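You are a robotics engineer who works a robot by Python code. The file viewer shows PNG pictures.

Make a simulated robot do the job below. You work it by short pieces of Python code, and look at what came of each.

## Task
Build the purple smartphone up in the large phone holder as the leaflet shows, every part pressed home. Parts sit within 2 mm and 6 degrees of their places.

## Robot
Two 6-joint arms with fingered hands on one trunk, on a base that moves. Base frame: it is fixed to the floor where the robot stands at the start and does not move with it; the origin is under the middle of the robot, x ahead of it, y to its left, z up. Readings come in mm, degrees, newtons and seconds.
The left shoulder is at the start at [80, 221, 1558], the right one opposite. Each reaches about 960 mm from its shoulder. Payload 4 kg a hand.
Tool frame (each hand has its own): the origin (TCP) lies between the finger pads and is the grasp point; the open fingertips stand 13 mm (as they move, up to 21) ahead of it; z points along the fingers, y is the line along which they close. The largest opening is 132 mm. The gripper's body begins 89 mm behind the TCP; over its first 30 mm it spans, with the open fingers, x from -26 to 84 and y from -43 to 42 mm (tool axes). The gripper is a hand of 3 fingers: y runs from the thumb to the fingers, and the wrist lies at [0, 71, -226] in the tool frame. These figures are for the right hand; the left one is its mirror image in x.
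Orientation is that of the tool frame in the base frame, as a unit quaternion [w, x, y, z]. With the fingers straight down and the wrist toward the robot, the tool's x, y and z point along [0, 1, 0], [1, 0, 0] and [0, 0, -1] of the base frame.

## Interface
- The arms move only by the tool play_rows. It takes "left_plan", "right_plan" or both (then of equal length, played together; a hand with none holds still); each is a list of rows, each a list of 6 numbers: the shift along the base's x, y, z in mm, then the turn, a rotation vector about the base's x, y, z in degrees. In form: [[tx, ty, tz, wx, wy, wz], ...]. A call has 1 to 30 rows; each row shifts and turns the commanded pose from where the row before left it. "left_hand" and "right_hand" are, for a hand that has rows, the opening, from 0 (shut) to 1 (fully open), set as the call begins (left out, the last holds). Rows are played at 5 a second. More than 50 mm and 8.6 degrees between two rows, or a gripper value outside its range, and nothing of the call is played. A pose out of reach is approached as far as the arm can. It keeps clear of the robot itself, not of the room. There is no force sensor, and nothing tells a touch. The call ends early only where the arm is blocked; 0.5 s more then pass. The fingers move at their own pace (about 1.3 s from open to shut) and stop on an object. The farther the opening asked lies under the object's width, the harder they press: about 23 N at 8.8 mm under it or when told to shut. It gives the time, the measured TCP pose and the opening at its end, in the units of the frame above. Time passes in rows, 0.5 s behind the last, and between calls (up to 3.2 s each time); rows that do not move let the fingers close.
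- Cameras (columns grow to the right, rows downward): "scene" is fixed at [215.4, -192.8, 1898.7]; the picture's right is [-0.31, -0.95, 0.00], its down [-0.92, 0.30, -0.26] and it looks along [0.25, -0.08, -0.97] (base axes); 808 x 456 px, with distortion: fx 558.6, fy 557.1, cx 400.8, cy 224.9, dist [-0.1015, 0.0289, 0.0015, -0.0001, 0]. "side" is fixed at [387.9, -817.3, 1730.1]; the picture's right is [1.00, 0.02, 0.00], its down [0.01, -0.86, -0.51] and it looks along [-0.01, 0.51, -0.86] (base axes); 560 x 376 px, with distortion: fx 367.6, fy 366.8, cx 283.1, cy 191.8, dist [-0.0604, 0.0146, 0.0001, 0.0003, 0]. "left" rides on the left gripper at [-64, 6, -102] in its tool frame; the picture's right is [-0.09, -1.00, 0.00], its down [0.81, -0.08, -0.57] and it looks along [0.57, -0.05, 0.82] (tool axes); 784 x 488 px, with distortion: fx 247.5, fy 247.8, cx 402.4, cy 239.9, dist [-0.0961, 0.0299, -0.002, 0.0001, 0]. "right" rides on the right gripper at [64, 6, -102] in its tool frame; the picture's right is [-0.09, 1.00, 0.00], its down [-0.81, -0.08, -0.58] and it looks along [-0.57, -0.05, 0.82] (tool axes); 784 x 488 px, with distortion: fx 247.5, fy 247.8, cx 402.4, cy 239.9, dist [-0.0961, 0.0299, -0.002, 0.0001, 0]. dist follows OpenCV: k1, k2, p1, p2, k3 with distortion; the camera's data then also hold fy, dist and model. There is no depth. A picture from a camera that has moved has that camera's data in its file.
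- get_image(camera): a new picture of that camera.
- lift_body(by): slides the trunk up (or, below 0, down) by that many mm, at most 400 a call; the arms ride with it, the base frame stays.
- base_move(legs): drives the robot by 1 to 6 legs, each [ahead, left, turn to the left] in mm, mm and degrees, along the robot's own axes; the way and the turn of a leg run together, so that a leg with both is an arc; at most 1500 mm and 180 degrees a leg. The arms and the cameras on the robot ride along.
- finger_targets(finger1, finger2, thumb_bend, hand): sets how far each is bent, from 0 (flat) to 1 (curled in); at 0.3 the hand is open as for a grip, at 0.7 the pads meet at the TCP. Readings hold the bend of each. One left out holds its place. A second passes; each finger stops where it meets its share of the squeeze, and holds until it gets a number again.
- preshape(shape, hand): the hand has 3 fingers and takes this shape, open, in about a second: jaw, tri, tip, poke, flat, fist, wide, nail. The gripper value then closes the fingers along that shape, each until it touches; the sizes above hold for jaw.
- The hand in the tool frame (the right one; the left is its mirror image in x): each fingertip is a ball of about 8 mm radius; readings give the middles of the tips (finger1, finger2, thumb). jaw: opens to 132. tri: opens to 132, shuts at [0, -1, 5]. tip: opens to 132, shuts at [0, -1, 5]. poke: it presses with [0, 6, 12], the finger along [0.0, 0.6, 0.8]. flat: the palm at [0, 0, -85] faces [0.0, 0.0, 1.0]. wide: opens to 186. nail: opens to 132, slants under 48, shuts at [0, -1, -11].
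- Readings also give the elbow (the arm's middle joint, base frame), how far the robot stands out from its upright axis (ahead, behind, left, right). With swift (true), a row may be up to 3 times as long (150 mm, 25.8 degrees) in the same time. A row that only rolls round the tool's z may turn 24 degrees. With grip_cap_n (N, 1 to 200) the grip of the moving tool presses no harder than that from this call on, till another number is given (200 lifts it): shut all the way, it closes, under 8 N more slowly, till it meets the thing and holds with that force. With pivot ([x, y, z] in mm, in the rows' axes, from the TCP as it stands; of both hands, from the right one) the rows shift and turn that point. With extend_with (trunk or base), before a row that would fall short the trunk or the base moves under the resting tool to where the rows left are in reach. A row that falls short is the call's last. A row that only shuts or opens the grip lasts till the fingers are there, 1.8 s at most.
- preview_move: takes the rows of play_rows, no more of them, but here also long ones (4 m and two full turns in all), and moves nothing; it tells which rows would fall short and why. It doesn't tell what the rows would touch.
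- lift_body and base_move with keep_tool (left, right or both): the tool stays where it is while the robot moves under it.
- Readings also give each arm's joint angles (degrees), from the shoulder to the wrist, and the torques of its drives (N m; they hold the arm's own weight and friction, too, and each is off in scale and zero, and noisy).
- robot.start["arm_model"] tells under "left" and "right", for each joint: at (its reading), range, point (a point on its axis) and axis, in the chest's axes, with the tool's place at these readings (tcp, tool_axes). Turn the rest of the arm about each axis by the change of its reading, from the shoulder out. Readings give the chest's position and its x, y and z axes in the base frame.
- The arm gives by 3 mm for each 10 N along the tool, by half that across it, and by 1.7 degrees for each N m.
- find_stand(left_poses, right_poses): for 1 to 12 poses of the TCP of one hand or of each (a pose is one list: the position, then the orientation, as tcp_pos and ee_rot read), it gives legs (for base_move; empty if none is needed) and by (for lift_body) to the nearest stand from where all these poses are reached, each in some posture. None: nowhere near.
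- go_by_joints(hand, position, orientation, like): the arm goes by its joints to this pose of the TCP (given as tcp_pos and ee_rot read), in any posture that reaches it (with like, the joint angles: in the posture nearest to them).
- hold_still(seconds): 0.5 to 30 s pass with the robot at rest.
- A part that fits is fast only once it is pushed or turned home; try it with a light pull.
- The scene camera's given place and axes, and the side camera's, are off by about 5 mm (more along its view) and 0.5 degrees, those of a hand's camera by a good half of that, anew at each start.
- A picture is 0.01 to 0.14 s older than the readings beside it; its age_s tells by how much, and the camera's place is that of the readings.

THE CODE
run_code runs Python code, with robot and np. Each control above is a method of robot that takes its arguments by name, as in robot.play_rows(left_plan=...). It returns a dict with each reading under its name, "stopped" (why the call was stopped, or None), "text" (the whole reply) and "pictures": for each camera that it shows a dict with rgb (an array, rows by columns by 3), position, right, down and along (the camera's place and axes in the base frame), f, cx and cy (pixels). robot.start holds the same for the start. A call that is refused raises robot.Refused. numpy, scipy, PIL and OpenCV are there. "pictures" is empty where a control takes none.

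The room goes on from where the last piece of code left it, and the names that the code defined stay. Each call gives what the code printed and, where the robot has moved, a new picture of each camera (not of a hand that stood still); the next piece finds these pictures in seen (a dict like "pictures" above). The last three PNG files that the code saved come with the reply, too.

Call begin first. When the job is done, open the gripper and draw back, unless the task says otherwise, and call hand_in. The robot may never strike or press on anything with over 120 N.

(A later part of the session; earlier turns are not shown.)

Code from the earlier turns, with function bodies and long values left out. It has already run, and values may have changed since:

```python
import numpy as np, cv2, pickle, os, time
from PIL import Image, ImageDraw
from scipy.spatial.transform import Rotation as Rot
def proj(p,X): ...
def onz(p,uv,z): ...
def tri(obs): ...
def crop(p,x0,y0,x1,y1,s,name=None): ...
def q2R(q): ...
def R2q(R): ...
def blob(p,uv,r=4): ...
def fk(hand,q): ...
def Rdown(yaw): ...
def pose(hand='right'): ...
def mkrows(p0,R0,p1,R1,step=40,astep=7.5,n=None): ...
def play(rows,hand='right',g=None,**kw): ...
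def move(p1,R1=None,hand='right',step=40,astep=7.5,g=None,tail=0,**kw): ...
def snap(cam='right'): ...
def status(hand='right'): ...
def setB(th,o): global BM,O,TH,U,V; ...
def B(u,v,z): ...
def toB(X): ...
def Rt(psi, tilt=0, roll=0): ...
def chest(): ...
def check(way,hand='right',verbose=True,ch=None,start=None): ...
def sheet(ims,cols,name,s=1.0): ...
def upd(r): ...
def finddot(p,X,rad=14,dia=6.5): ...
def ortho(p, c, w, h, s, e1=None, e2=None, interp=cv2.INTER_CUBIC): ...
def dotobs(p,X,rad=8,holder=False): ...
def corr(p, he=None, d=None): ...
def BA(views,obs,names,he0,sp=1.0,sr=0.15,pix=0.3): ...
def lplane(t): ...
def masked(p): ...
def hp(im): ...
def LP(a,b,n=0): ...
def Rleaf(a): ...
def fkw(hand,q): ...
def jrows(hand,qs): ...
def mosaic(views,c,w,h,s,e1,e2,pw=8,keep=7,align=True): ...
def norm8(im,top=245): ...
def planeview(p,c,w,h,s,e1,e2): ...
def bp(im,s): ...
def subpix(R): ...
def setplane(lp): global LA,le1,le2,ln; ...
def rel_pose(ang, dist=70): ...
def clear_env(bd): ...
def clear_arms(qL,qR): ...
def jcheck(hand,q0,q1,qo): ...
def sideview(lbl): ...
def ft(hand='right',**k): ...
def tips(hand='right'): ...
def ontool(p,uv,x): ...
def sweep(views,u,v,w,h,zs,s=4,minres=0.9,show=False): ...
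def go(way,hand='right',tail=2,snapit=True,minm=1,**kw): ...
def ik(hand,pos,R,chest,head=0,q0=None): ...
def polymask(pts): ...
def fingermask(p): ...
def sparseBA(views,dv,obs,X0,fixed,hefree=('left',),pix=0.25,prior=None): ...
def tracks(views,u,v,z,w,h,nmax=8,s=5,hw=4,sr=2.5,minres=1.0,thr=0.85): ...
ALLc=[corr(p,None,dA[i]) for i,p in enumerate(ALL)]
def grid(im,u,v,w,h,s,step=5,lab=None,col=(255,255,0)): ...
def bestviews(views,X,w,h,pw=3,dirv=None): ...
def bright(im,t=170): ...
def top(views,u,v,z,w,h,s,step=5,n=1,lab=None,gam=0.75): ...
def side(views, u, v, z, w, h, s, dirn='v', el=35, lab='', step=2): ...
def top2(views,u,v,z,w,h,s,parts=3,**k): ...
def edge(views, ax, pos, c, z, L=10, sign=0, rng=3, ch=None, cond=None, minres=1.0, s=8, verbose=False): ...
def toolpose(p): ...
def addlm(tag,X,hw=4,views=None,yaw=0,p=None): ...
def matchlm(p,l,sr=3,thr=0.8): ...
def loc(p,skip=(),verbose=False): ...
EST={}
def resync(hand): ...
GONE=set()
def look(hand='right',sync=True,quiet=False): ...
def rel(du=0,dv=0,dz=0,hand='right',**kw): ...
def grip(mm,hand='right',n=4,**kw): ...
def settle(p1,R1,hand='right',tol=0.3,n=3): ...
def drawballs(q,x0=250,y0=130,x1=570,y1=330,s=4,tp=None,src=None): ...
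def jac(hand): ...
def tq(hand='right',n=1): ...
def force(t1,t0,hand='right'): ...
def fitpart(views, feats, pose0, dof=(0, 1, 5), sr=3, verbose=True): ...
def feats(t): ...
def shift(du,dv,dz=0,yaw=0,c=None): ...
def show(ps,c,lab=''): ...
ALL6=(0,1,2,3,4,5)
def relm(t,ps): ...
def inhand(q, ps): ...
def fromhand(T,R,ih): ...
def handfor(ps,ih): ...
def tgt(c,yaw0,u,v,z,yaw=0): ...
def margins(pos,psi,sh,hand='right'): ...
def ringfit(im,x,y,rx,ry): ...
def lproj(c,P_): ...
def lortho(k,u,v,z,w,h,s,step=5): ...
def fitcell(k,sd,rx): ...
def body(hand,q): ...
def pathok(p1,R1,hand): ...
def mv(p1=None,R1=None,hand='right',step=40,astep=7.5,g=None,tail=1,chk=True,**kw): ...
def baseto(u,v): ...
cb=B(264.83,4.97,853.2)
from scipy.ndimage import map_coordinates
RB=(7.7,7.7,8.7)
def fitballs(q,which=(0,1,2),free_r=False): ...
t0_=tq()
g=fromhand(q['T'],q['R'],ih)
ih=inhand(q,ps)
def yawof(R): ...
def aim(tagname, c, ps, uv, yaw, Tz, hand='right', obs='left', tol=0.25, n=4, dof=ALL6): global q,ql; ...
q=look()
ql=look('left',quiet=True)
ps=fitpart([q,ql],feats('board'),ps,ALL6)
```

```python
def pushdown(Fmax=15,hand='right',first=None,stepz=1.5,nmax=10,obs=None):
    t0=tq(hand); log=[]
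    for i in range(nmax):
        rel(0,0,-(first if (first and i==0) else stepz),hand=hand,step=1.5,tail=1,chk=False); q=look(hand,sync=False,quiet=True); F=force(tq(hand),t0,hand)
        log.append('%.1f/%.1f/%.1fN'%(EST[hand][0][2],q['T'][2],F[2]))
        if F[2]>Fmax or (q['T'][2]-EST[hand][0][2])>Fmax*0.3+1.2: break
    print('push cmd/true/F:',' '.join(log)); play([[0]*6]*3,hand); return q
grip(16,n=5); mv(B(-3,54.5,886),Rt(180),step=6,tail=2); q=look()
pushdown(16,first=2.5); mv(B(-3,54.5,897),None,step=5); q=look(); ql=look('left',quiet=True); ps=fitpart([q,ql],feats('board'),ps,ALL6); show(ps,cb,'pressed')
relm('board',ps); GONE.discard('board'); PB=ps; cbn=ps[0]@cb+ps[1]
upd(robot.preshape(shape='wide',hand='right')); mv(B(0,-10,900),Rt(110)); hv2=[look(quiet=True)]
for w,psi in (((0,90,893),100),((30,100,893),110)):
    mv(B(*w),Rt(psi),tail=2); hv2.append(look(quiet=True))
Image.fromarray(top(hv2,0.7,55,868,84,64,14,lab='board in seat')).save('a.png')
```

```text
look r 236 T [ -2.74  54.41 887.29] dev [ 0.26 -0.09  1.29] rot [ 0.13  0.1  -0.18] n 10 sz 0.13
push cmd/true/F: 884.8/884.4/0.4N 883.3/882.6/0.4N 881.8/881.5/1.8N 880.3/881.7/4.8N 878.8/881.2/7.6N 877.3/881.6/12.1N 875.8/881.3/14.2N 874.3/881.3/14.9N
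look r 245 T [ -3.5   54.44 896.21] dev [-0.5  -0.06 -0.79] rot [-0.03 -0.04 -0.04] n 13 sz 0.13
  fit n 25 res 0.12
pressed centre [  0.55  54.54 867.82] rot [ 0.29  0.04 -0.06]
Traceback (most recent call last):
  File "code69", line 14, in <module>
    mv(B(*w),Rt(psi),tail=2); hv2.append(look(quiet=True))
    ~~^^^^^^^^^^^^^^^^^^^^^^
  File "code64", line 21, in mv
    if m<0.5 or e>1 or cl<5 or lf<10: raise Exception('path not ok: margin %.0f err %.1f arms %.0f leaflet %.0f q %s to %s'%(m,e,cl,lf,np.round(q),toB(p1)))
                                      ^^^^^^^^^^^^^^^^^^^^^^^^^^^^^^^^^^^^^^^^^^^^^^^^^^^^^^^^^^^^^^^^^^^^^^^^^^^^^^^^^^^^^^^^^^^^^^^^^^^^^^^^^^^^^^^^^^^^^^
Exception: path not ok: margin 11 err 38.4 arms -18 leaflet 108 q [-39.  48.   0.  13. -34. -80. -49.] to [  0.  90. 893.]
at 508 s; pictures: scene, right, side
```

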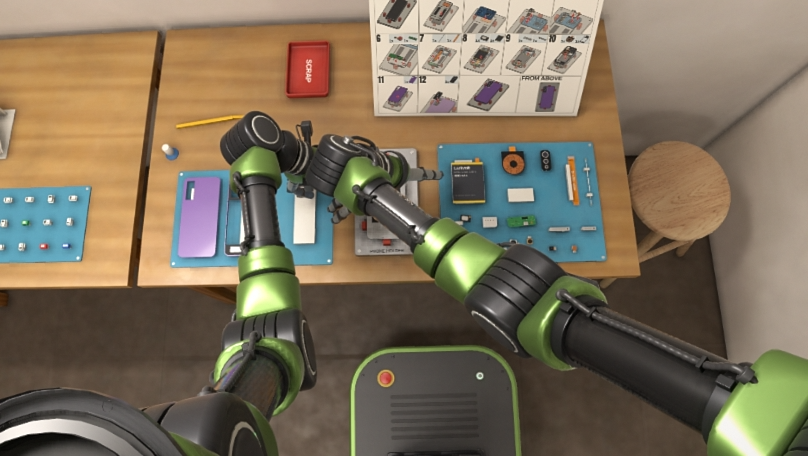

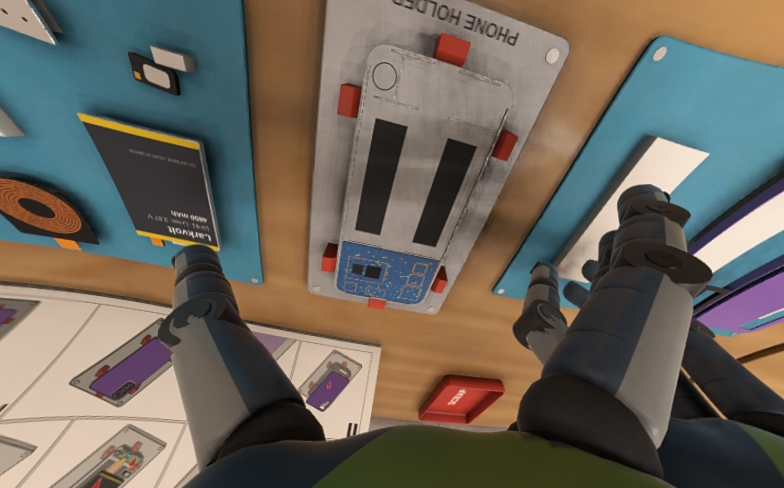

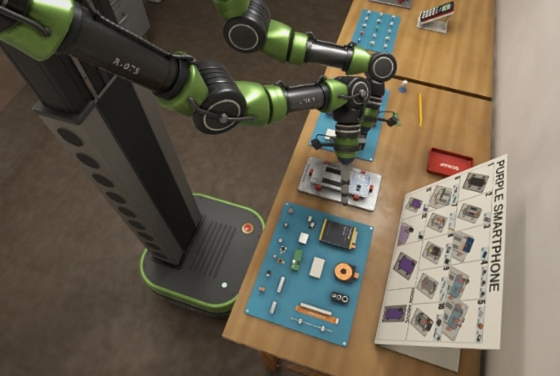

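```python
from scipy.optimize import minimize
def rect(u0,u1,v0,v1,z0,z1): return dict(P=np.array([(u0,v0),(u1,v0),(u1,v1),(u0,v1)],float),z0=z0,z1=z1)
def circ(cu,cv,r,z0,z1,n=20): a=np.arange(n)*2*np.pi/n; return dict(P=np.c_[cu+r*np.cos(a),cv+r*np.sin(a)],z0=z0,z1=z1)
def PR(x): return BM@Rot.from_euler('z',x[3],degrees=True).as_matrix()@(Rot.from_rotvec(np.radians([x[4],x[5],0])).as_matrix() if len(x)>4 else np.eye(3))
def samples(M,cam,ds=0.7):
    Ps=[];Ds=[];ix=[]
    for k,m in enumerate(M):
        P=m['P']; n=len(P)
        for i in range(n):
            a,b=P[i],P[(i+1)%n]; L=np.linalg.norm(b-a); e=(b-a)/L; nr=np.array([e[1],-e[0]]); K=max(1,int(L/max(ds,L/25))); t=(np.arange(K)+.5)/K
            zs=[m['z1']]+([m['z0']] if m['z1']-m['z0']>0.9 and (cam[:2]-a)@nr>0.15*(cam[2]-m['z1']) else [])
            for z in zs:
                for tt in t: Ps.append(np.r_[a+(b-a)*tt,z]); Ds.append(np.r_[e,0]); ix.append((k,z==m['z1']))
    Ps=np.array(Ps);Ds=np.array(Ds); d=cam-Ps; d/=np.linalg.norm(d,axis=1)[:,None]; vis=np.ones(len(Ps),bool)
    for m in M:
        P=m['P']; e=np.roll(P,-1,0)-P; nr=np.c_[e[:,1],-e[:,0]]; nr/=np.linalg.norm(nr,axis=1)[:,None]; off=(nr*P).sum(1)
        for t in (0.25,0.6,1.2,2,3,4.5):
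            X=Ps+d*t; vis&=~((X[:,2]<m['z1']-.02)&(X[:,2]>m['z0'])&((X[:,:2]@nr.T-off).max(1)<-0.02))
    return Ps[vis],Ds[vis],np.array(ix)[vis]
def handballs(q):
    T,R=toolpose(q); out=[]
    for i,t in enumerate(q['tips']):
        s_=1 if i<2 else -1; k=np.array([t[0],s_*(33+0.36*abs(t[1])),-48.]); ang=np.radians(np.interp(abs(t[1]),[8,25,45,75],[55,45,30,10])+(30 if i<2 else 12)*(t[2]<-5 and abs(t[1])<50)); dp=t+24*np.array([0,s_*np.sin(ang),-np.cos(ang)])*(1 if i<2 else np.array([1,.75,1.1]))
        for a,b,r in ((t,dp,RB[i]+.5),(dp,k,10.5)):
            for f in np.linspace(0,1,8): out.append(np.r_[T+R@(a+(b-a)*f),r])
    return np.array(out)
def prep(p):
    if 'lg' not in p: p['lg']=[cv2.GaussianBlur(np.log(p['rgb'][...,k].astype(np.float32)+25),(0,0),0.45) for k in range(3)]
    return p['lg']
def visible(M,x,p,occ):
    R=PR(x); t=B(*x[:3]); Ps,Ds,ix=samples(M,R.T@(p['position']-t)); W=Ps@R.T+t; ok=np.ones(len(W),bool)
    if occ is not None and len(occ):
        d=W-p['position']; L=np.linalg.norm(d,axis=1); d/=L[:,None]; c=occ[:,:3]-p['position']; s_=d@c.T; h2=(c**2).sum(1)[None]-s_**2
        ok&=~((h2<occ[:,3]**2)&(s_-np.sqrt(np.maximum(occ[:,3]**2-h2,0))<L[:,None]+0.3)).any(1)
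    uv=proj(p,W); ok&=(uv[:,0]>3)&(uv[:,0]<780)&(uv[:,1]>3)&(uv[:,1]<425)
    return Ps[ok],Ds[ok],ix[ok]
def escore(p,W,Dw,dl):
    uv=proj(p,W); e=proj(p,W+Dw*.2)-uv; e/=np.linalg.norm(e,axis=1)[:,None]+1e-9; n=np.c_[-e[:,1],e[:,0]]*dl; a=(uv+n).T[::-1]; b=(uv-n).T[::-1]
    return np.sqrt(np.linalg.norm([map_coordinates(g,a,order=1,mode='nearest')-map_coordinates(g,b,order=1,mode='nearest') for g in prep(p)],axis=0)+0.01)
def fitm(M,x0,views,dof=(0,1,3),occ=None,rng=(1.5,1.5,1.5,6,6,6),N=400,prior=0.0):
    x=np.r_[np.array(x0,float),0,0][:6]; x00=x.copy(); dof=list(dof); sc=np.array(rng,float)[dof]; rg=np.random.default_rng(1)
    for it,dl in enumerate((1.2,0.7)):
        S_=[(p,)+visible(M,x,p,occ) for p in views]; S_=[s_ for s_ in S_ if len(s_[1])]; n=sum(len(s_[1]) for s_ in S_)
        def f(y):
            z=x.copy(); z[dof]+=y*sc; R=PR(z); t=B(*z[:3])
            return -sum(escore(p,Ps@R.T+t,Ds@R.T,dl).sum() for p,Ps,Ds,_ in S_)/n+prior*(((z-x00)[dof]/sc)**2).sum()
        c=[np.zeros(len(dof))]
        if it==0:
            c+=list(rg.uniform(-1,1,(N,len(dof)))); c=sorted(c,key=f)[:3]
        so=min((minimize(f,y,method='Nelder-Mead',options=dict(initial_simplex=y+np.vstack([np.zeros(len(dof)),np.eye(len(dof))*(0.2 if it==0 else .07)]),xatol=.01,fatol=1e-4)) for y in c),key=lambda s_:s_.fun)
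        x[dof]+=so.x*sc
    fitm.score=(round(-so.fun,2),n); return x
def over(M,x,p,occ=None,w=36,s=11,extra=None,lab=''):
    c=B(*x[:3])+PR(x)@np.r_[np.mean([m['P'].mean(0) for m in M],0),1]; d=c-p['position']; L=np.linalg.norm(d); d/=L; e1=U-d*(U@d); e1/=np.linalg.norm(e1); e2=np.cross(-d,e1)
    im=(255*(ortho(p,c,w,w,s,e1,e2)/255)**0.65).astype(np.uint8); im=np.ascontiguousarray(im); n=im.shape[0]
    def dr(W,col):
        r=W-p['position']; r=r/(r@d)[:,None]*L+p['position']-c
        for a,b in zip(r@e1,r@e2): cv2.circle(im,(int(round(a*s+(n-1)/2)),int(round(-b*s+(n-1)/2))),1,col,-1)
    dr(visible(M,x,p,occ)[0]@PR(x).T+B(*x[:3]),(0,255,0))
    if extra is not None: dr(visible(M,np.r_[extra,0,0][:6],p,None)[0]@PR(extra).T+B(*extra[:3]),(255,0,255))
    cv2.putText(im,lab,(4,14),0,0.45,(255,255,0),1); return im
def fitheights(M,x,views):
    for k,m in enumerate(M):
        if m.get('fix'): continue
        S_=[(p,)+visible(M,x,p,None) for p in views]; R=PR(x); t=B(*x[:3]); zs=np.arange(-1.6,1.61,.1)
        sc=[sum(escore(p,(Ps[(ix[:,0]==k)&(ix[:,1]==1)]+[0,0,dz])@R.T+t,Ds[(ix[:,0]==k)&(ix[:,1]==1)]@R.T,0.7).sum() for p,Ps,Ds,ix in S_ if ((ix[:,0]==k)&(ix[:,1]==1)).any()) for dz in zs]
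        m['z1']=round(m['z1']+zs[int(np.argmax(sc))],2); m['z0']=min(m['z0'],m['z1'])
MOD={};POS={}
MOD['cam3']=[rect(-4,4,-4,4,0,3.2),circ(0,0,3.2,3.2,4),rect(6.1,9.2,-3,3,0,1.2)]; POS['cam3']=[314.6,-104.65,851.9,0]
MOD['cam2']=[rect(-5,5,-5,5,0,3.8),circ(0,0,4.2,3.8,4.6),rect(7,10,-3,3,0,1.2)]; POS['cam2']=[276.1,-88.5,844.2,90]
MOD['cam1']=[rect(-6.5,6.5,-6.5,6.5,0,4.2),circ(0,0,5.5,4.2,5.2),rect(8.3,11.4,-3.5,2.5,0,1.2)]; POS['cam1']=[242.8,-91,844.2,-10]
MOD['fcam']=[rect(-4,4,-4,4,0,3),rect(-3,3,-8.3,-6.2,0,1.2)]; POS['fcam']=[359.7,-104.65,851.9,0]
MOD['ear']=[rect(-7.1,7.1,-3.4,3.4,0,3),rect(-5.3,2,-2.2,2.2,3,3.2),rect(4,6.5,-1.7,1.7,3,3.2)]; POS['ear']=[179.7,-104.6,851.9,0]
MOD['vib']=[circ(0,0,5,0,3),circ(0,0,3.4,3,3.3),rect(-12,-8,-3.8,0,0,1)]; POS['vib']=[135.1,-104.6,851.9,0]
ims=[]
for k in MOD:
    vs=[p for p in ALLc if planeview(p,B(*POS[k][:3]),24,24,0.5,U,V)[1].min()>1.25]
    x=np.r_[POS[k],0,0]
    for it in range(2): x=fitm(MOD[k],x,vs,N=0,rng=(.5,.5,.5,3,3,3)); fitheights(MOD[k],x,vs)
    POS[k]=x; print(k,len(vs),x,[m['z1'] for m in MOD[k]],fitm.score)
    ob=max(vs,key=lambda p:np.linalg.norm((p['position']-B(*x[:3]))[:2])/(p['position'][2]-x[2])*planeview(p,B(*x[:3]),4,4,0.5,U,V)[1].min())
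    ims+=[over(MOD[k],x,bestviews(vs,B(*x[:3]),20,20)[0],w=24,lab=k),over(MOD[k],x,ob,w=24)]
sheet(ims,6,'a.png')
```

```text
cam3 11 [ 314.83 -104.74  851.9     0.03    0.      0.  ] [np.float64(0.8), np.float64(5.9), np.float64(1.2)] (np.float64(0.72), 1147)
cam2 13 [275.93 -88.24 844.2   88.74   0.     0.  ] [np.float64(3.4), np.float64(4.1), np.float64(1.0)] (np.float64(0.78), 1540)
cam1 11 [242.99 -90.96 844.2   -9.95   0.     0.  ] [np.float64(4.0), np.float64(4.6), np.float64(0.8)] (np.float64(0.86), 1694)
fcam 8 [ 359.58 -104.78  851.9    -0.09    0.      0.  ] [np.float64(2.8), np.float64(1.1)] (np.float64(0.7), 658)
ear 7 [ 179.81 -104.63  851.9    -0.07    0.      0.  ] [np.float64(0.7), np.float64(3.2), np.float64(3.1)] (np.float64(0.81), 824)
vib 6 [ 135.01 -104.7   851.9     0.29    0.      0.  ] [np.float64(3.0), np.float64(3.2), np.float64(2.5)] (np.float64(0.85), 572)
at 508 s; pictures: a.png
```

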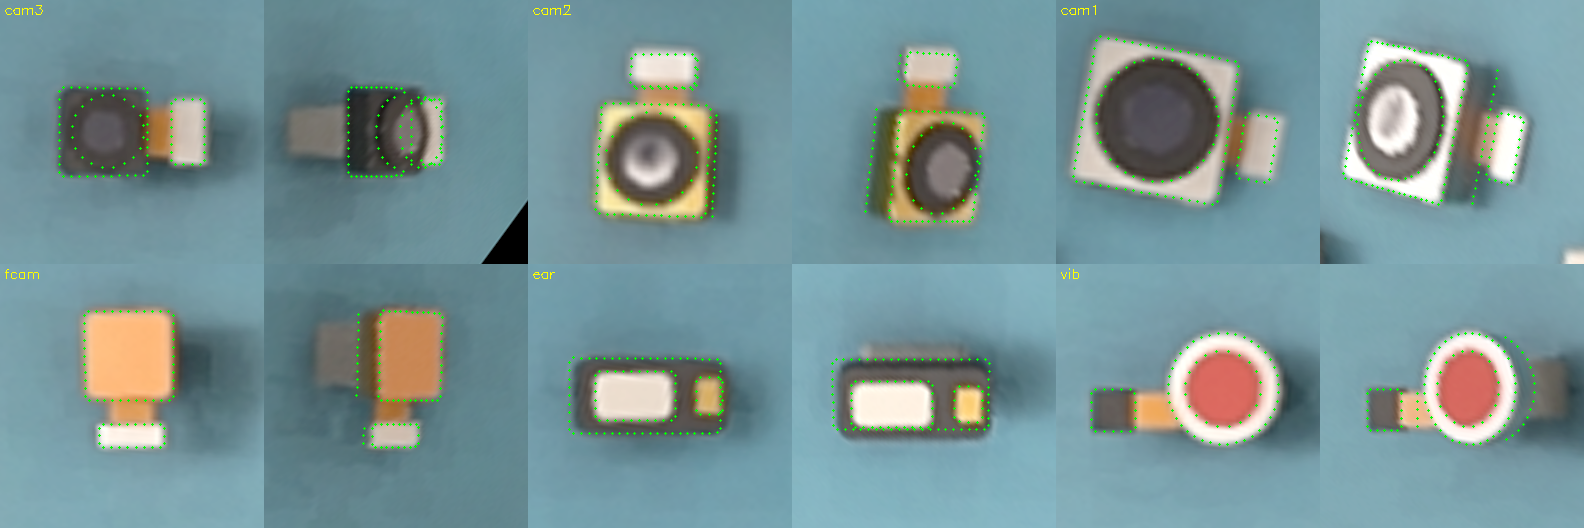

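```python
MOD['cam3'][0]['z1']=3.0; MOD['cam3'][1].update(z0=3.0,z1=3.7); MOD['ear'][0]['z1']=3.0
for m in MOD['ear'][1:]: m.update(z0=3.0,z1=3.15)
MOD['vib'][2].update(z0=1.8,z1=2.5)
for k in ('cam1','cam2'): MOD[k][1]['z0']=MOD[k][0]['z1']
def pinch2(c,phi,w,f=1,rt=8.7,rf=7.7):
    Lc=w+rt+rf; al=np.arcsin(12/Lc)*(1 if f==1 else -1); dy=Lc*np.cos(al); psi=phi-np.degrees(al)
    pc=np.array([0,-dy/2-0.65,0])+(rt+w/2)*np.array([np.sin(al),np.cos(al),0])
    return B(c[0],c[1],0)-Rt(psi)@pc,psi,dy-17.6
def Z(p,z): return np.array([p[0],p[1],z])
SEAT={k:toB(PB[0]@B(*a,853.2)+PB[1]) for k,a in dict(cam1=(242.1,17.15),cam2=(242.1,2.6),cam3=(242.1,-9.3),ear=(268.9,23.05),fcam=(288.8,22.0),shield=(279.3,2.75)).items()}; print(SEAT)
Tp,psi,gp=pinch2(POS['cam3'],180,8); print(toB(Tp),psi,gp)
mv(B(60,-20,920),Rt(140)); upd(robot.preshape(shape='jaw',hand='right')); grip(gp+3.6,n=7)
mv(Z(Tp,900),Rt(psi)); q=settle(Z(Tp,868),Rt(psi),n=2); tips(); fitballs(q); print(q['ft'],q['fw'],q['fsc'])
Image.fromarray(drawballs(q,330,160,490,280,5,tp=q['ft'])).save('a.png')
```

```text
{'cam1': array([-22.17,  66.74, 867.9 ]), 'cam2': array([-22.18,  52.19, 867.82]), 'cam3': array([-22.19,  40.29, 867.76]), 'ear': array([  4.64,  72.61, 867.91]), 'fcam': array([ 24.54,  71.54, 867.89]), 'shield': array([ 15.02,  52.3 , 867.8 ])}
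[ 309.29 -101.85    0.  ] 150.5408250882461 3.6452347598231967
settle r 249 T [ 309.37 -101.9   866.78] err [ 0.08 -0.05 -1.22] rot [ 0.2  -0.21  0.22] n 14 it 1
jaw 7.3 [[11.9, 11.6, 6.0], [-12.2, 10.4, 4.9], [-0.2, -12.6, 3.9]] [0.67, 0.68, 0.67]
[[ 12.    11.8    5.15]
 [-12.    11.1    6.1 ]
 [  0.   -12.3    4.4 ]] [[ 314.1  -118.04  861.59]
 [ 293.5  -105.7   860.61]
 [ 315.4   -91.15  862.44]] [(0.61, 7.7), (0.94, 7.7), (0.77, 8.7)]
at 518 s; pictures: scene, right, side, a.png
```

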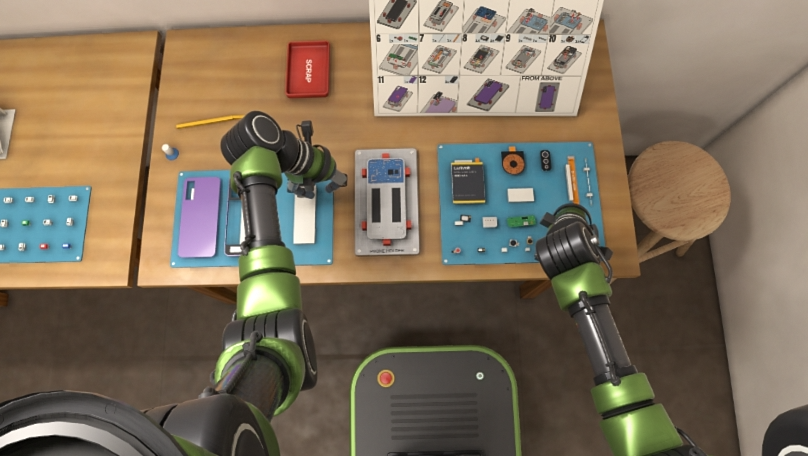

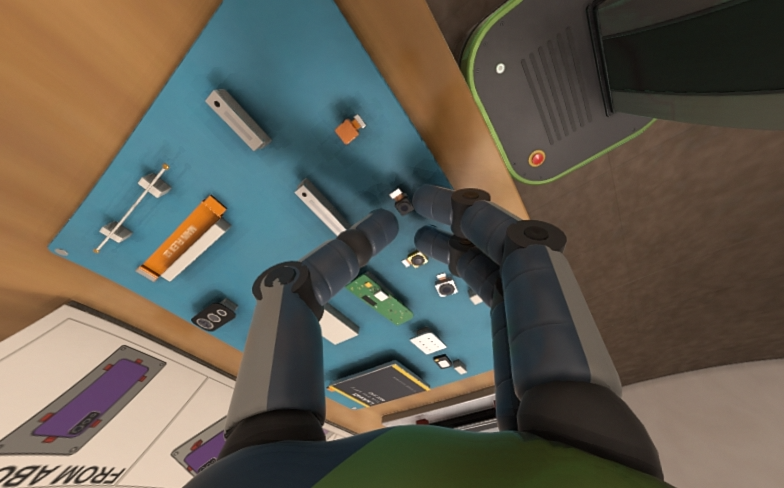

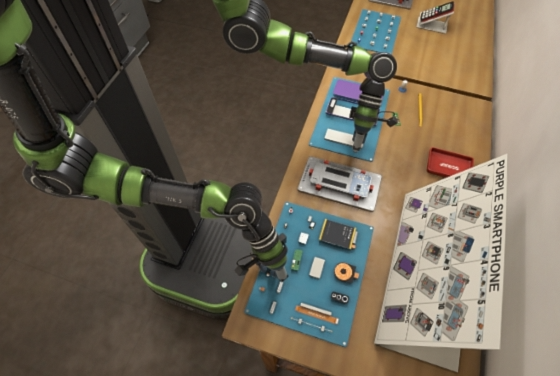

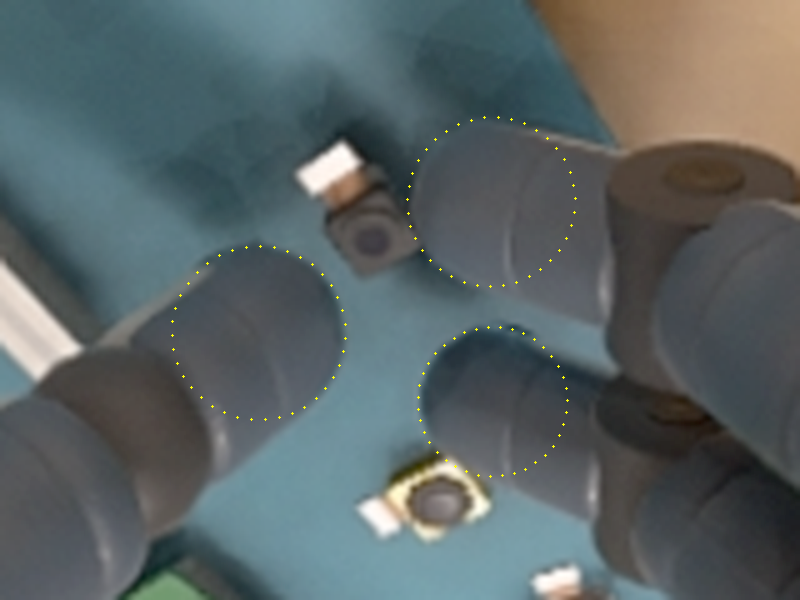

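```python
def descend(Tp,R,z,hand='right',pre=2.5):
    mv(Z(Tp,z+pre),R,hand,step=2,tail=2); q=look(hand,quiet=True); t0=tq(hand)
    mv(Z(Tp,z),R,hand,step=1,tail=2); q=look(hand,sync=False); print('  F',force(tq(hand),t0,hand)); return q
def hb(*qs): return np.vstack([handballs(x) for x in qs])
q=descend(Tp+V*0.2,Rt(psi),859.9); GONE.add('cam3')
x0=fitm(MOD['cam3'],POS['cam3'],[q],occ=hb(q),rng=(1,1,1,5,5,5)); print(x0,fitm.score)
grip(0.8,n=8,grip_cap_n=2.5); tips(); q1=look(sync=False); x1=fitm(MOD['cam3'],x0,[q1],occ=hb(q1)); print(x1,fitm.score)
rel(dz=3,step=1,tail=2); tips(); q2=look(sync=False); x2=fitm(MOD['cam3'],x1+[0,0,q2['T'][2]-q1['T'][2],0,0,0],[q2],occ=hb(q2)); print(x2,fitm.score)
sheet([over(MOD['cam3'],x,p,hb(p),w=40,s=10) for x,p in ((x0,q),(x1,q1),(x2,q2))],3,'a.png')
```

```text
look r 251 T [ 309.6  -100.95  860.07] dev [0.31 0.7  0.17] rot [-0.01 -0.29 -0.17] n 15 sz 0.13
  F [-0.05 -0.25 -0.02]
[ 314.59 -104.56  851.9    -1.33    0.      0.  ] (np.float64(0.74), 115)
jaw 0.0 [[12.9, 9.1, 5.7], [-12.2, 3.5, 4.3], [0.7, -8.9, 4.1]] [0.69, 0.72, 0.7]
look r 252 T [ 309.41 -100.94  859.89] dev [ 0.12  0.71 -0.01] rot [-0.01 -0.29 -0.17] n 12 sz 0.14
[ 314.26 -104.29  851.9     3.75    0.      0.  ] (np.float64(0.92), 73)
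jaw 0.0 [[12.9, 9.1, 5.7], [-12.2, 3.5, 4.3], [0.7, -8.9, 4.1]] [0.69, 0.72, 0.7]
look r 253 T [ 309.07 -101.07  862.93] dev [-0.22  0.58  0.03] rot [-0.02 -0.26 -0.16] n 12 sz 0.14
[ 314.31 -103.91  854.94   -0.04    0.      0.  ] (np.float64(0.92), 75)
at 524 s; pictures: scene, right, side, a.png
```

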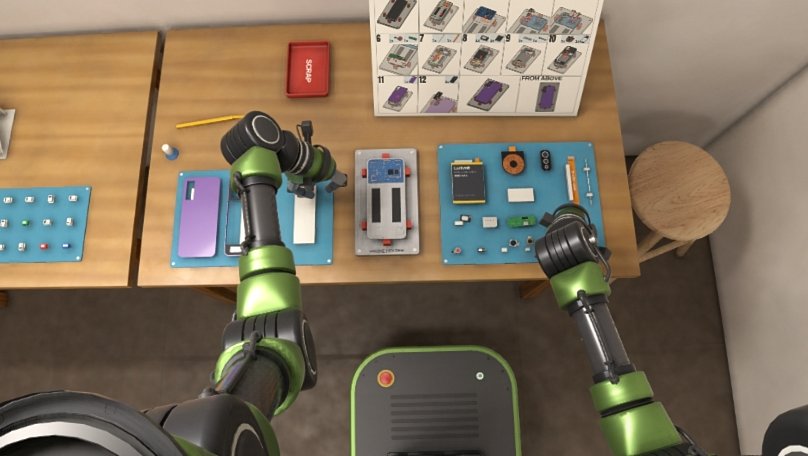

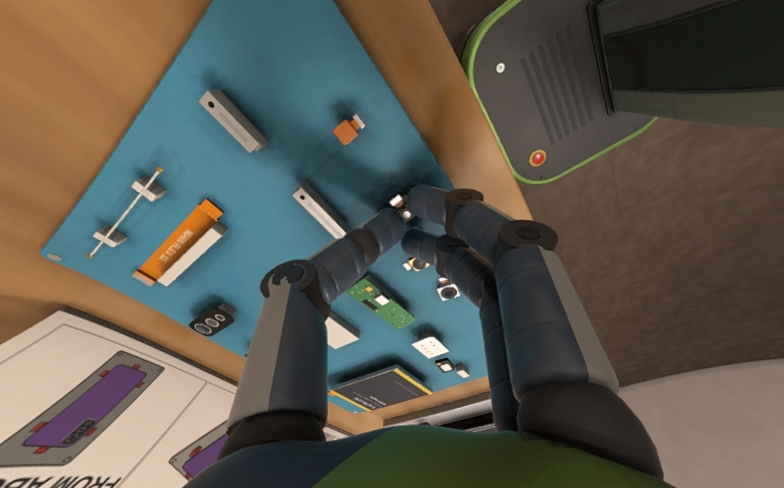

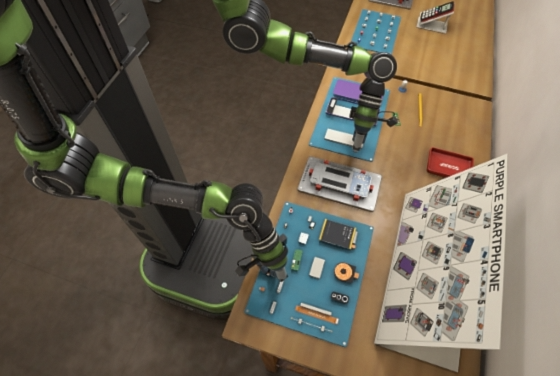

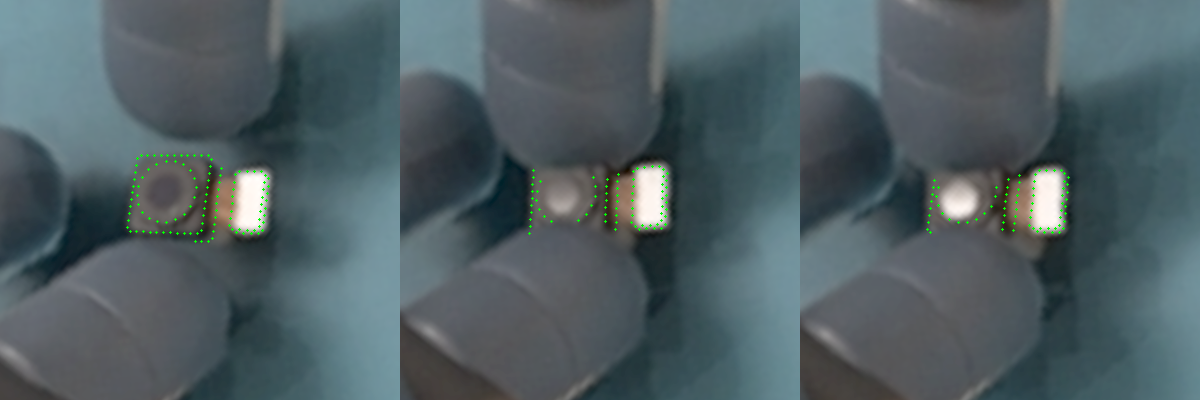

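```python
def x2T(x): return PR(np.r_[x,0,0][:6]),B(*x[:3])
def T2x(R,t):
    M_=BM.T@R; yaw=np.degrees(np.arctan2(M_[1,0]-M_[0,1],M_[0,0]+M_[1,1])); rv=np.degrees(Rot.from_matrix(Rot.from_euler('z',-yaw,degrees=True).as_matrix()@M_).as_rotvec()); return np.r_[toB(t),yaw,rv[:2]]
def carry(x,qa,Tb,Rb):
    Ta,Ra=(qa['T'],qa['R']) if isinstance(qa,dict) else qa
    R,t=x2T(x); return T2x(Rb@Ra.T@R,Rb@Ra.T@(t-Ta)+Tb)
rel(dz=12,step=3); rel(dz=22,step=8)
mv(B(-138,5,880),Rt(90),'left',tail=2)
xe=carry(x2,q2,*EST['right']); mv(EST['right'][0]+B(*SEAT['cam3'][:2],0)-B(*xe[:2],0),None,step=25,tail=2); rel(dz=-8,step=4,tail=2); tips()
q=look(); ql=look('left'); xe=carry(x2,q2,q['T'],q['R']); print(xe)
x=fitm(MOD['cam3'],xe,[q,ql],dof=ALL6,occ=hb(q,ql),rng=(1.2,1.2,1.2,8,15,15),N=1200); print(x,fitm.score)
sheet([over(MOD['cam3'],x,p,hb(q,ql),w=40,s=12) for p in (q,ql)],3,'a.png')
```

```text
Traceback (most recent call last):
  File "code73", line 10, in <module>
    xe=carry(x2,q2,*EST['right']); mv(EST['right'][0]+B(*SEAT['cam3'][:2],0)-B(*xe[:2],0),None,step=25,tail=2); rel(dz=-8,step=4,tail=2); tips()
                                   ~~^^^^^^^^^^^^^^^^^^^^^^^^^^^^^^^^^^^^^^^^^^^^^^^^^^^^^^^^^^^^^^^^^^^^^^^^^
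  File "code64", line 21, in mv
    if m<0.5 or e>1 or cl<5 or lf<10: raise Exception('path not ok: margin %.0f err %.1f arms %.0f leaflet %.0f q %s to %s'%(m,e,cl,lf,np.round(q),toB(p1)))
                                      ^^^^^^^^^^^^^^^^^^^^^^^^^^^^^^^^^^^^^^^^^^^^^^^^^^^^^^^^^^^^^^^^^^^^^^^^^^^^^^^^^^^^^^^^^^^^^^^^^^^^^^^^^^^^^^^^^^^^^^
Exception: path not ok: margin 33 err 0.0 arms 5 leaflet 131 q [-44.  35.   0.  35. -43. -65. -89.] to [-27.4   43.11 896.9 ]
at 527 s; pictures: scene, right, left, side
```

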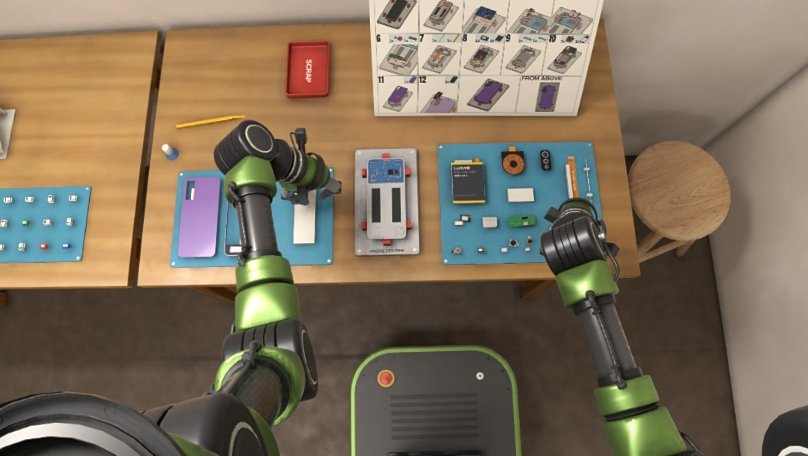

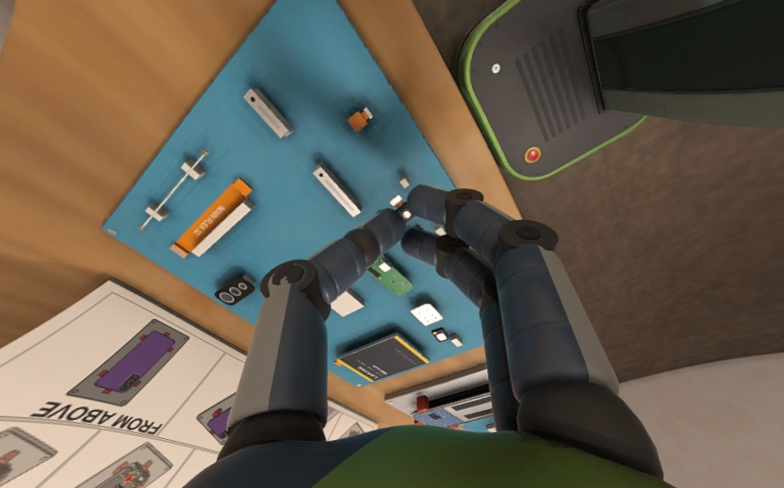

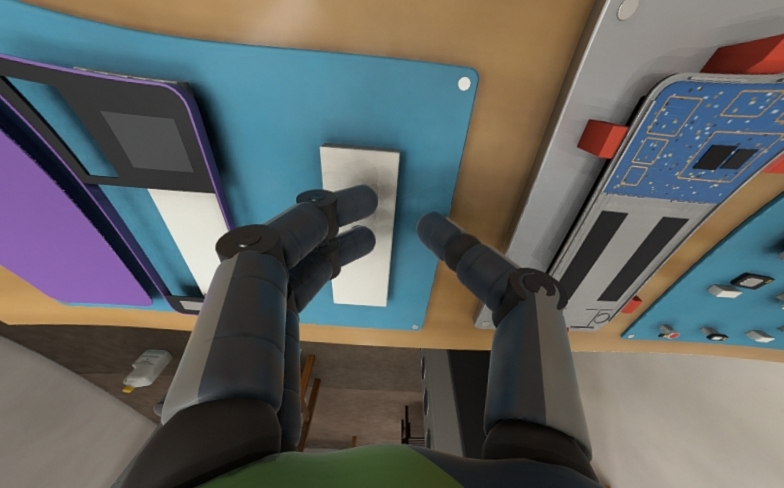

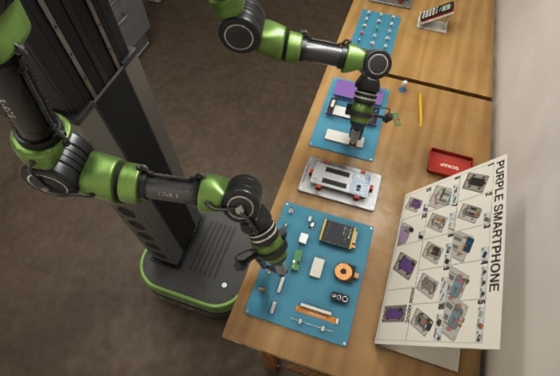

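```python
mv(B(-152,40,882),Rt(90),'left',tail=2)
xe=carry(x2,q2,*EST['right']); mv(EST['right'][0]+B(*SEAT['cam3'][:2],0)-B(*xe[:2],0),None,step=25,tail=2); rel(dz=-8,step=4,tail=2); tips()
q=look(); ql=look('left'); xe=carry(x2,q2,q['T'],q['R']); print(xe)
x=fitm(MOD['cam3'],xe,[q,ql],dof=ALL6,occ=hb(q,ql),rng=(1.2,1.2,1.2,8,15,15),N=1200); print(x,fitm.score)
sheet([over(MOD['cam3'],x,p,hb(q,ql),w=40,s=12) for p in (q,ql)],2,'a.png')
```

```text
jaw 0.0 [[12.9, 9.1, 5.7], [-12.2, 3.5, 4.3], [0.7, -8.9, 4.1]] [0.69, 0.72, 0.71]
look r 254 T [-27.08  43.85 887.64] dev [ 0.32  0.74 -1.26] rot [ 0.02 -0.35 -0.19] n 21 sz 0.09
look l 255 T [-152.35   40.46  882.05] dev [-0.35  0.46  0.05] rot [ 0.29  0.16 -0.1 ] n 6 sz 0.24
[-21.83  41.01 879.66  -0.07   0.04  -0.09]
[-22.02  40.03 880.59   8.75  -8.79  13.44] (np.float64(0.9), 107)
at 534 s; pictures: scene, right, left, side, a.png
```

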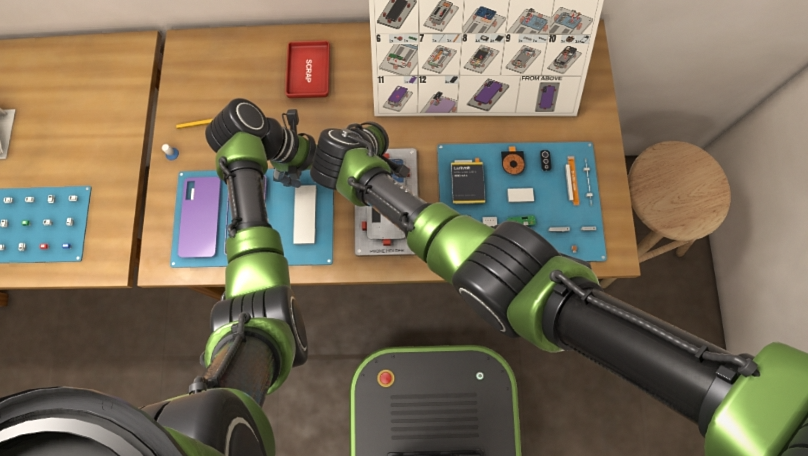

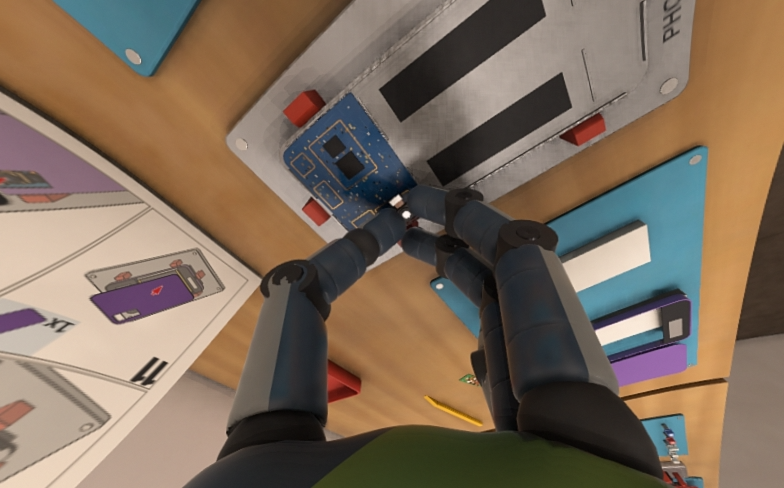

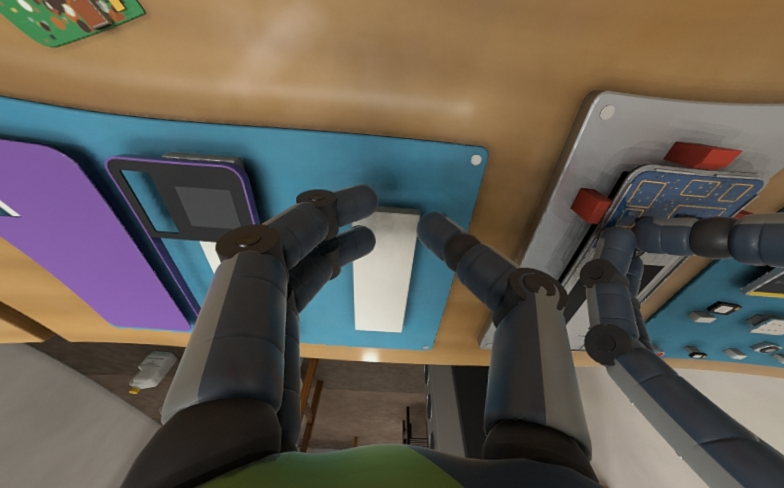

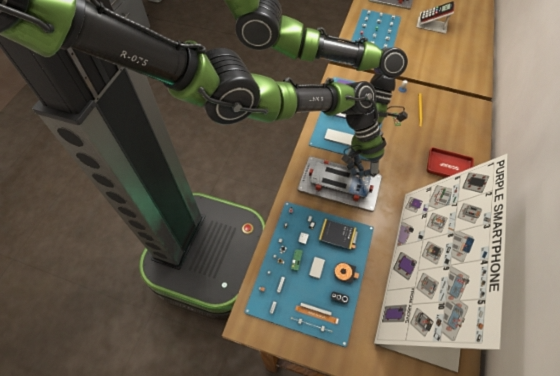

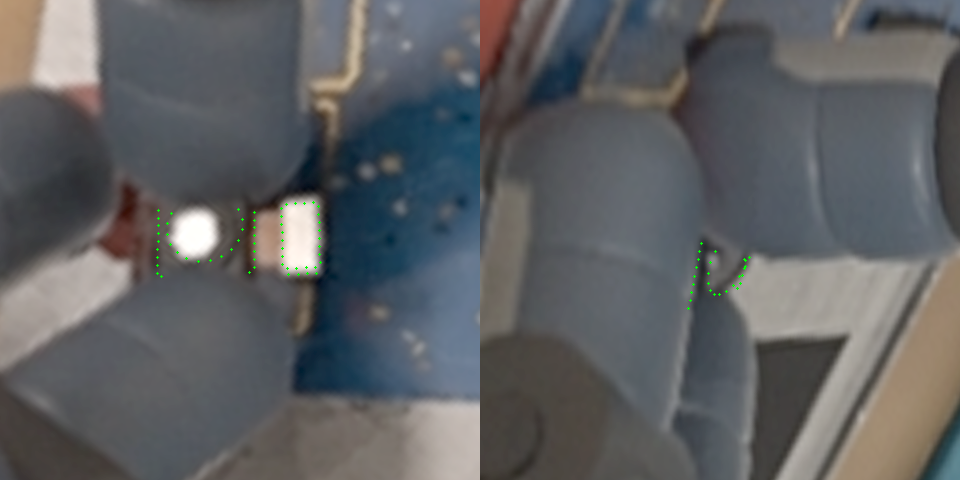

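```python
def aim2(k,x,qa,uv,yaw,Tz,tol=0.25,n=4,hand='right',refit=True):
    # x: part pose seen with hand pose qa
    global q
    for i in range(n):
        T,R=EST[hand]; xe=carry(x,qa,T,R); dy=yaw-xe[3]
        Rz=Rot.from_euler('z',dy if abs(dy)>0.6 else 0,degrees=True).as_matrix(); T1=B(uv[0],uv[1],0)+Rz@(T-B(*xe[:3])); T1[2]=Tz
        mv(T1,Rz@R,hand,step=4,tail=2); q=look(hand,quiet=True); xe=carry(x,qa,q['T'],q['R'])
        print('aim',q['id'],xe[:4],'Tz %.2f'%q['T'][2],'n',q['n'])
        if np.abs(xe[:2]-uv[:2]).max()<tol and abs(q['T'][2]-Tz)<0.5: break
    return xe
x2[3]=1.0
aim2('cam3',x2,q2,SEAT['cam3'],0,885.5,n=1); xe=aim2('cam3',x2,q2,SEAT['cam3'],0,883.5)
grip(16,n=4); rel(dz=8,step=4); grip(70,n=5); q=look(); ql=look('left',quiet=True)
x=fitm(MOD['cam3'],np.r_[SEAT['cam3'],0],[q,ql],dof=(0,1,2,3),occ=hb(q,ql),rng=(3,3,.5,20,1,1),N=1500); print(x,fitm.score,x[:3]-SEAT['cam3'])
sheet([over(MOD['cam3'],x,p,hb(q,ql),w=40,s=12) for p in (q,ql)],2,'a.png')
```

```text
aim 256 [-21.72  40.51 877.74  -0.02] Tz 885.71 n 20
aim 257 [-22.27  40.32 875.87  -0.05] Tz 883.84 n 21
look r 258 T [-27.29  43.18 892.13] dev [ 0.18 -0.08  0.28] rot [-0.01 -0.02  0.03] n 24 sz 0.08
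[-22.58  39.55 868.02  -7.18   0.     0.  ] (np.float64(0.77), 228) [-0.39 -0.74  0.26]
at 540 s; pictures: scene, right, side, a.png
```

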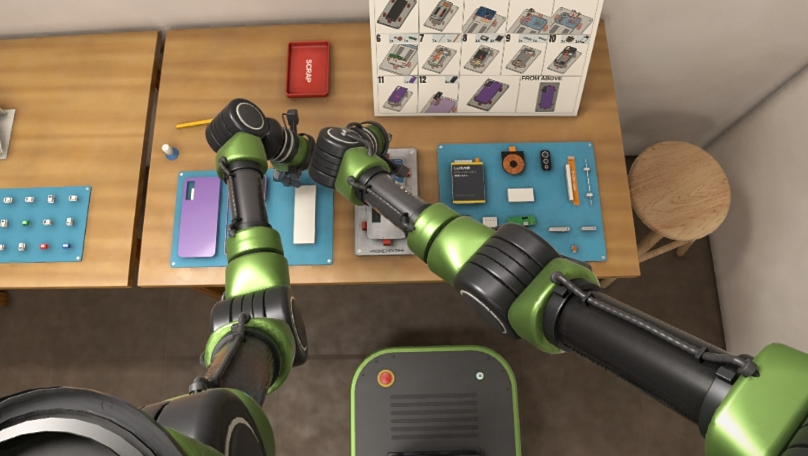

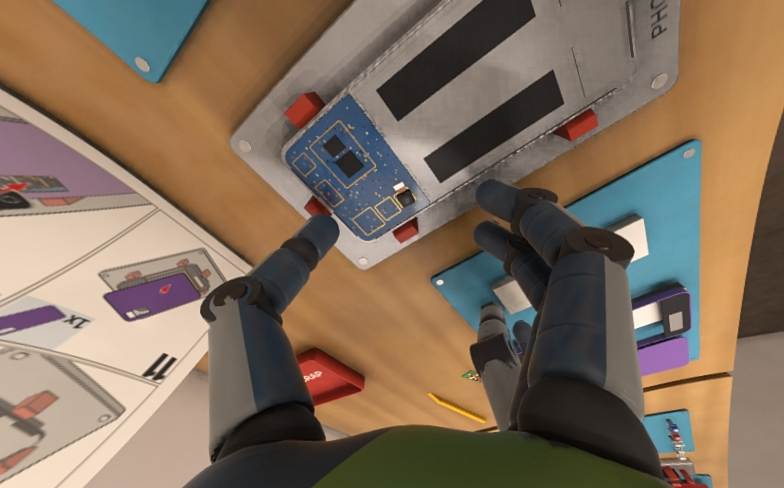

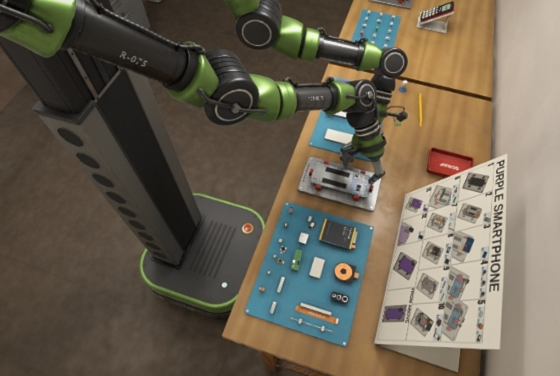

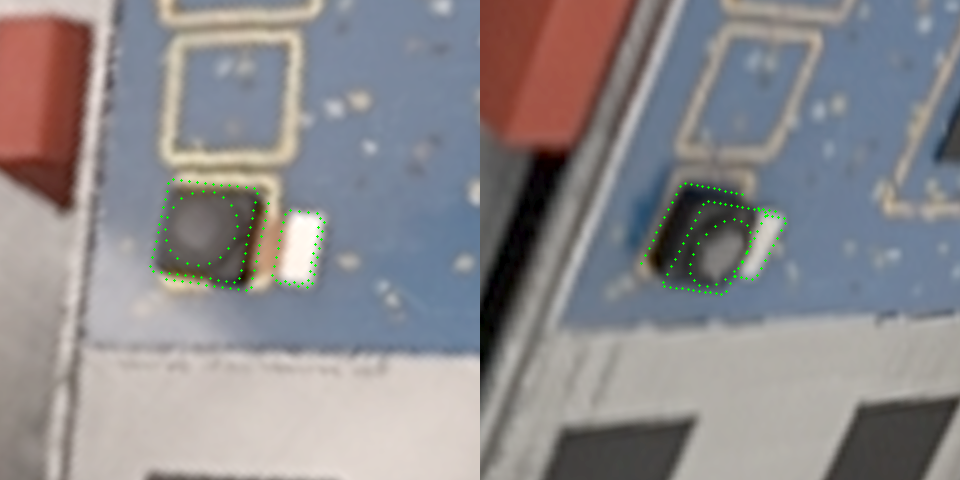

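```python
def blade(hand='right'):
    ft(hand,finger2=0.0,thumb_bend=0.0); upd(robot.hold_still(seconds=0.8)); ft(hand,finger1=0.75); upd(robot.hold_still(seconds=1.2)); tips(hand)
rel(dz=10); mv(B(-30,25,900),Rt(180)); blade(); q=look(); fitballs(q,(0,)); print(q['ft'][0],q['fsc'])
BL=np.array([12,q['ft'][0][1],q['ft'][0][2]])
def bladeT(uv,z,psi,ahead=5.6,below=9.4):
    # TCP so that the middle of the nail's front edge is at uv, its underside at z
    return B(uv[0],uv[1],z)-Rt(psi)@(BL+[0,-ahead,below])
q=settle(bladeT((-21.5,32),871,180),Rt(180),n=2); ql=look('left',quiet=True)
x=fitm(MOD['cam3'],x,[q,ql],dof=(0,1,3),occ=hb(q,ql),rng=(.6,.6,.5,4,1,1)); print(x,fitm.score)
sheet([over(MOD['cam3'],x,p,hb(q,ql),w=40,s=12) for p in (q,ql)],2,'a.png')
```

```text
Traceback (most recent call last):
  File "code76", line 4, in <module>
    rel(dz=10); mv(B(-30,25,900),Rt(180)); blade(); q=look(); fitballs(q,(0,)); print(q['ft'][0],q['fsc'])
                ~~^^^^^^^^^^^^^^^^^^^^^^^
  File "code64", line 21, in mv
    if m<0.5 or e>1 or cl<5 or lf<10: raise Exception('path not ok: margin %.0f err %.1f arms %.0f leaflet %.0f q %s to %s'%(m,e,cl,lf,np.round(q),toB(p1)))
                                      ^^^^^^^^^^^^^^^^^^^^^^^^^^^^^^^^^^^^^^^^^^^^^^^^^^^^^^^^^^^^^^^^^^^^^^^^^^^^^^^^^^^^^^^^^^^^^^^^^^^^^^^^^^^^^^^^^^^^^^
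Exception: path not ok: margin 43 err 0.0 arms -3 leaflet 108 q [ -44.   23.    0.   56.  -34.  -53. -121.] to [-30.  25. 900.]
at 541 s; pictures: scene, right, side
```

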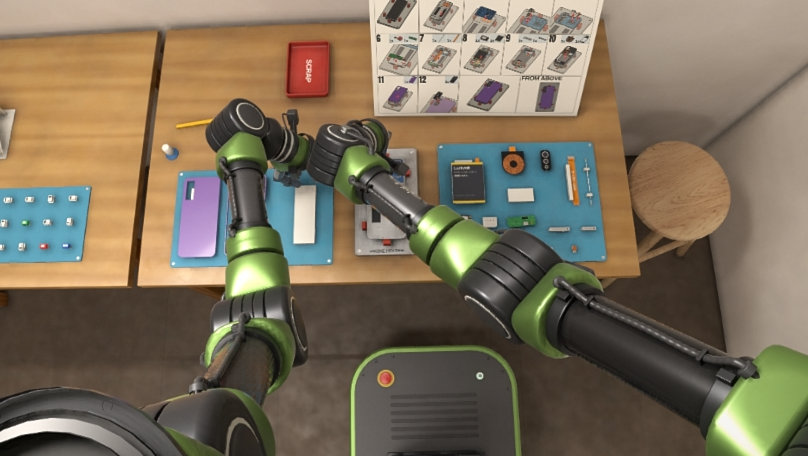

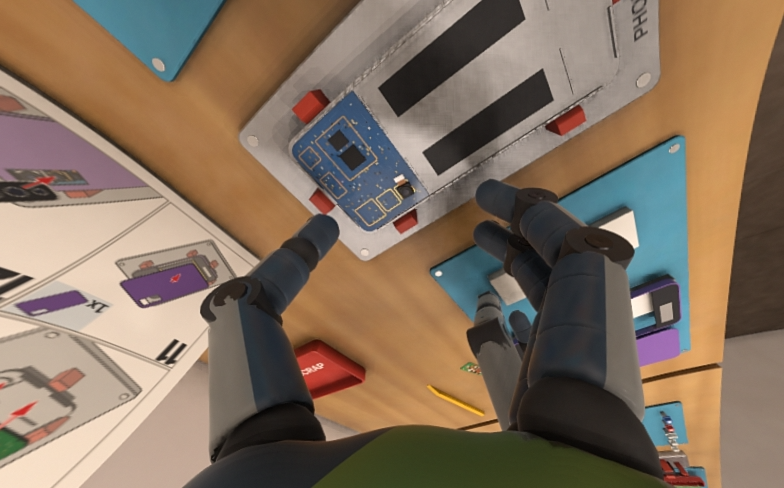

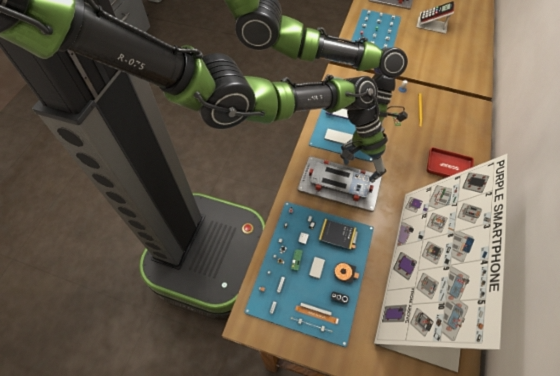

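```python
mv(B(-178,15,882),Rt(90),'left',tail=2,chk=False)
mv(B(-30,25,900),Rt(180)); blade(); q=look(); fitballs(q,(0,)); print(q['ft'][0],q['fsc'])
BL=np.array([12,q['ft'][0][1],q['ft'][0][2]])
def bladeT(uv,z,psi,ahead=5.6,below=9.4):
    return B(uv[0],uv[1],z)-Rt(psi)@(BL+[0,-ahead,below])
q=settle(bladeT((-21.5,32),871,180),Rt(180),n=2); ql=look('left',quiet=True)
x=fitm(MOD['cam3'],x,[q,ql],dof=(0,1,3),occ=hb(q,ql),rng=(.6,.6,.5,4,1,1)); print(x,fitm.score)
sheet([over(MOD['cam3'],x,p,hb(q,ql),w=40,s=12) for p in (q,ql)],2,'a.png')
```

```text
fingers 93.5 [[11.8, 22.6, 4.3], [-11.7, 74.4, -1.0], [0.5, -83.7, -1.6]] [0.61, 0.3, 0.32]
look r 260 T [-29.9   24.64 900.72] dev [ 0.1  -0.36  0.72] rot [-0.34 -0.05 -0.05] n 35 sz 0.08
[12.  23.4  3.1] [(0.82, 7.7)]
settle r 262 T [-32.81  50.05 883.15] err [ 0.69  0.25 -0.35] rot [ 0.1  -0.25 -0.05] n 24 it 1
[-22.28  40.   868.02  -4.48   0.     0.  ] (np.float64(0.48), 107)
at 552 s; pictures: scene, right, left, side, a.png
```

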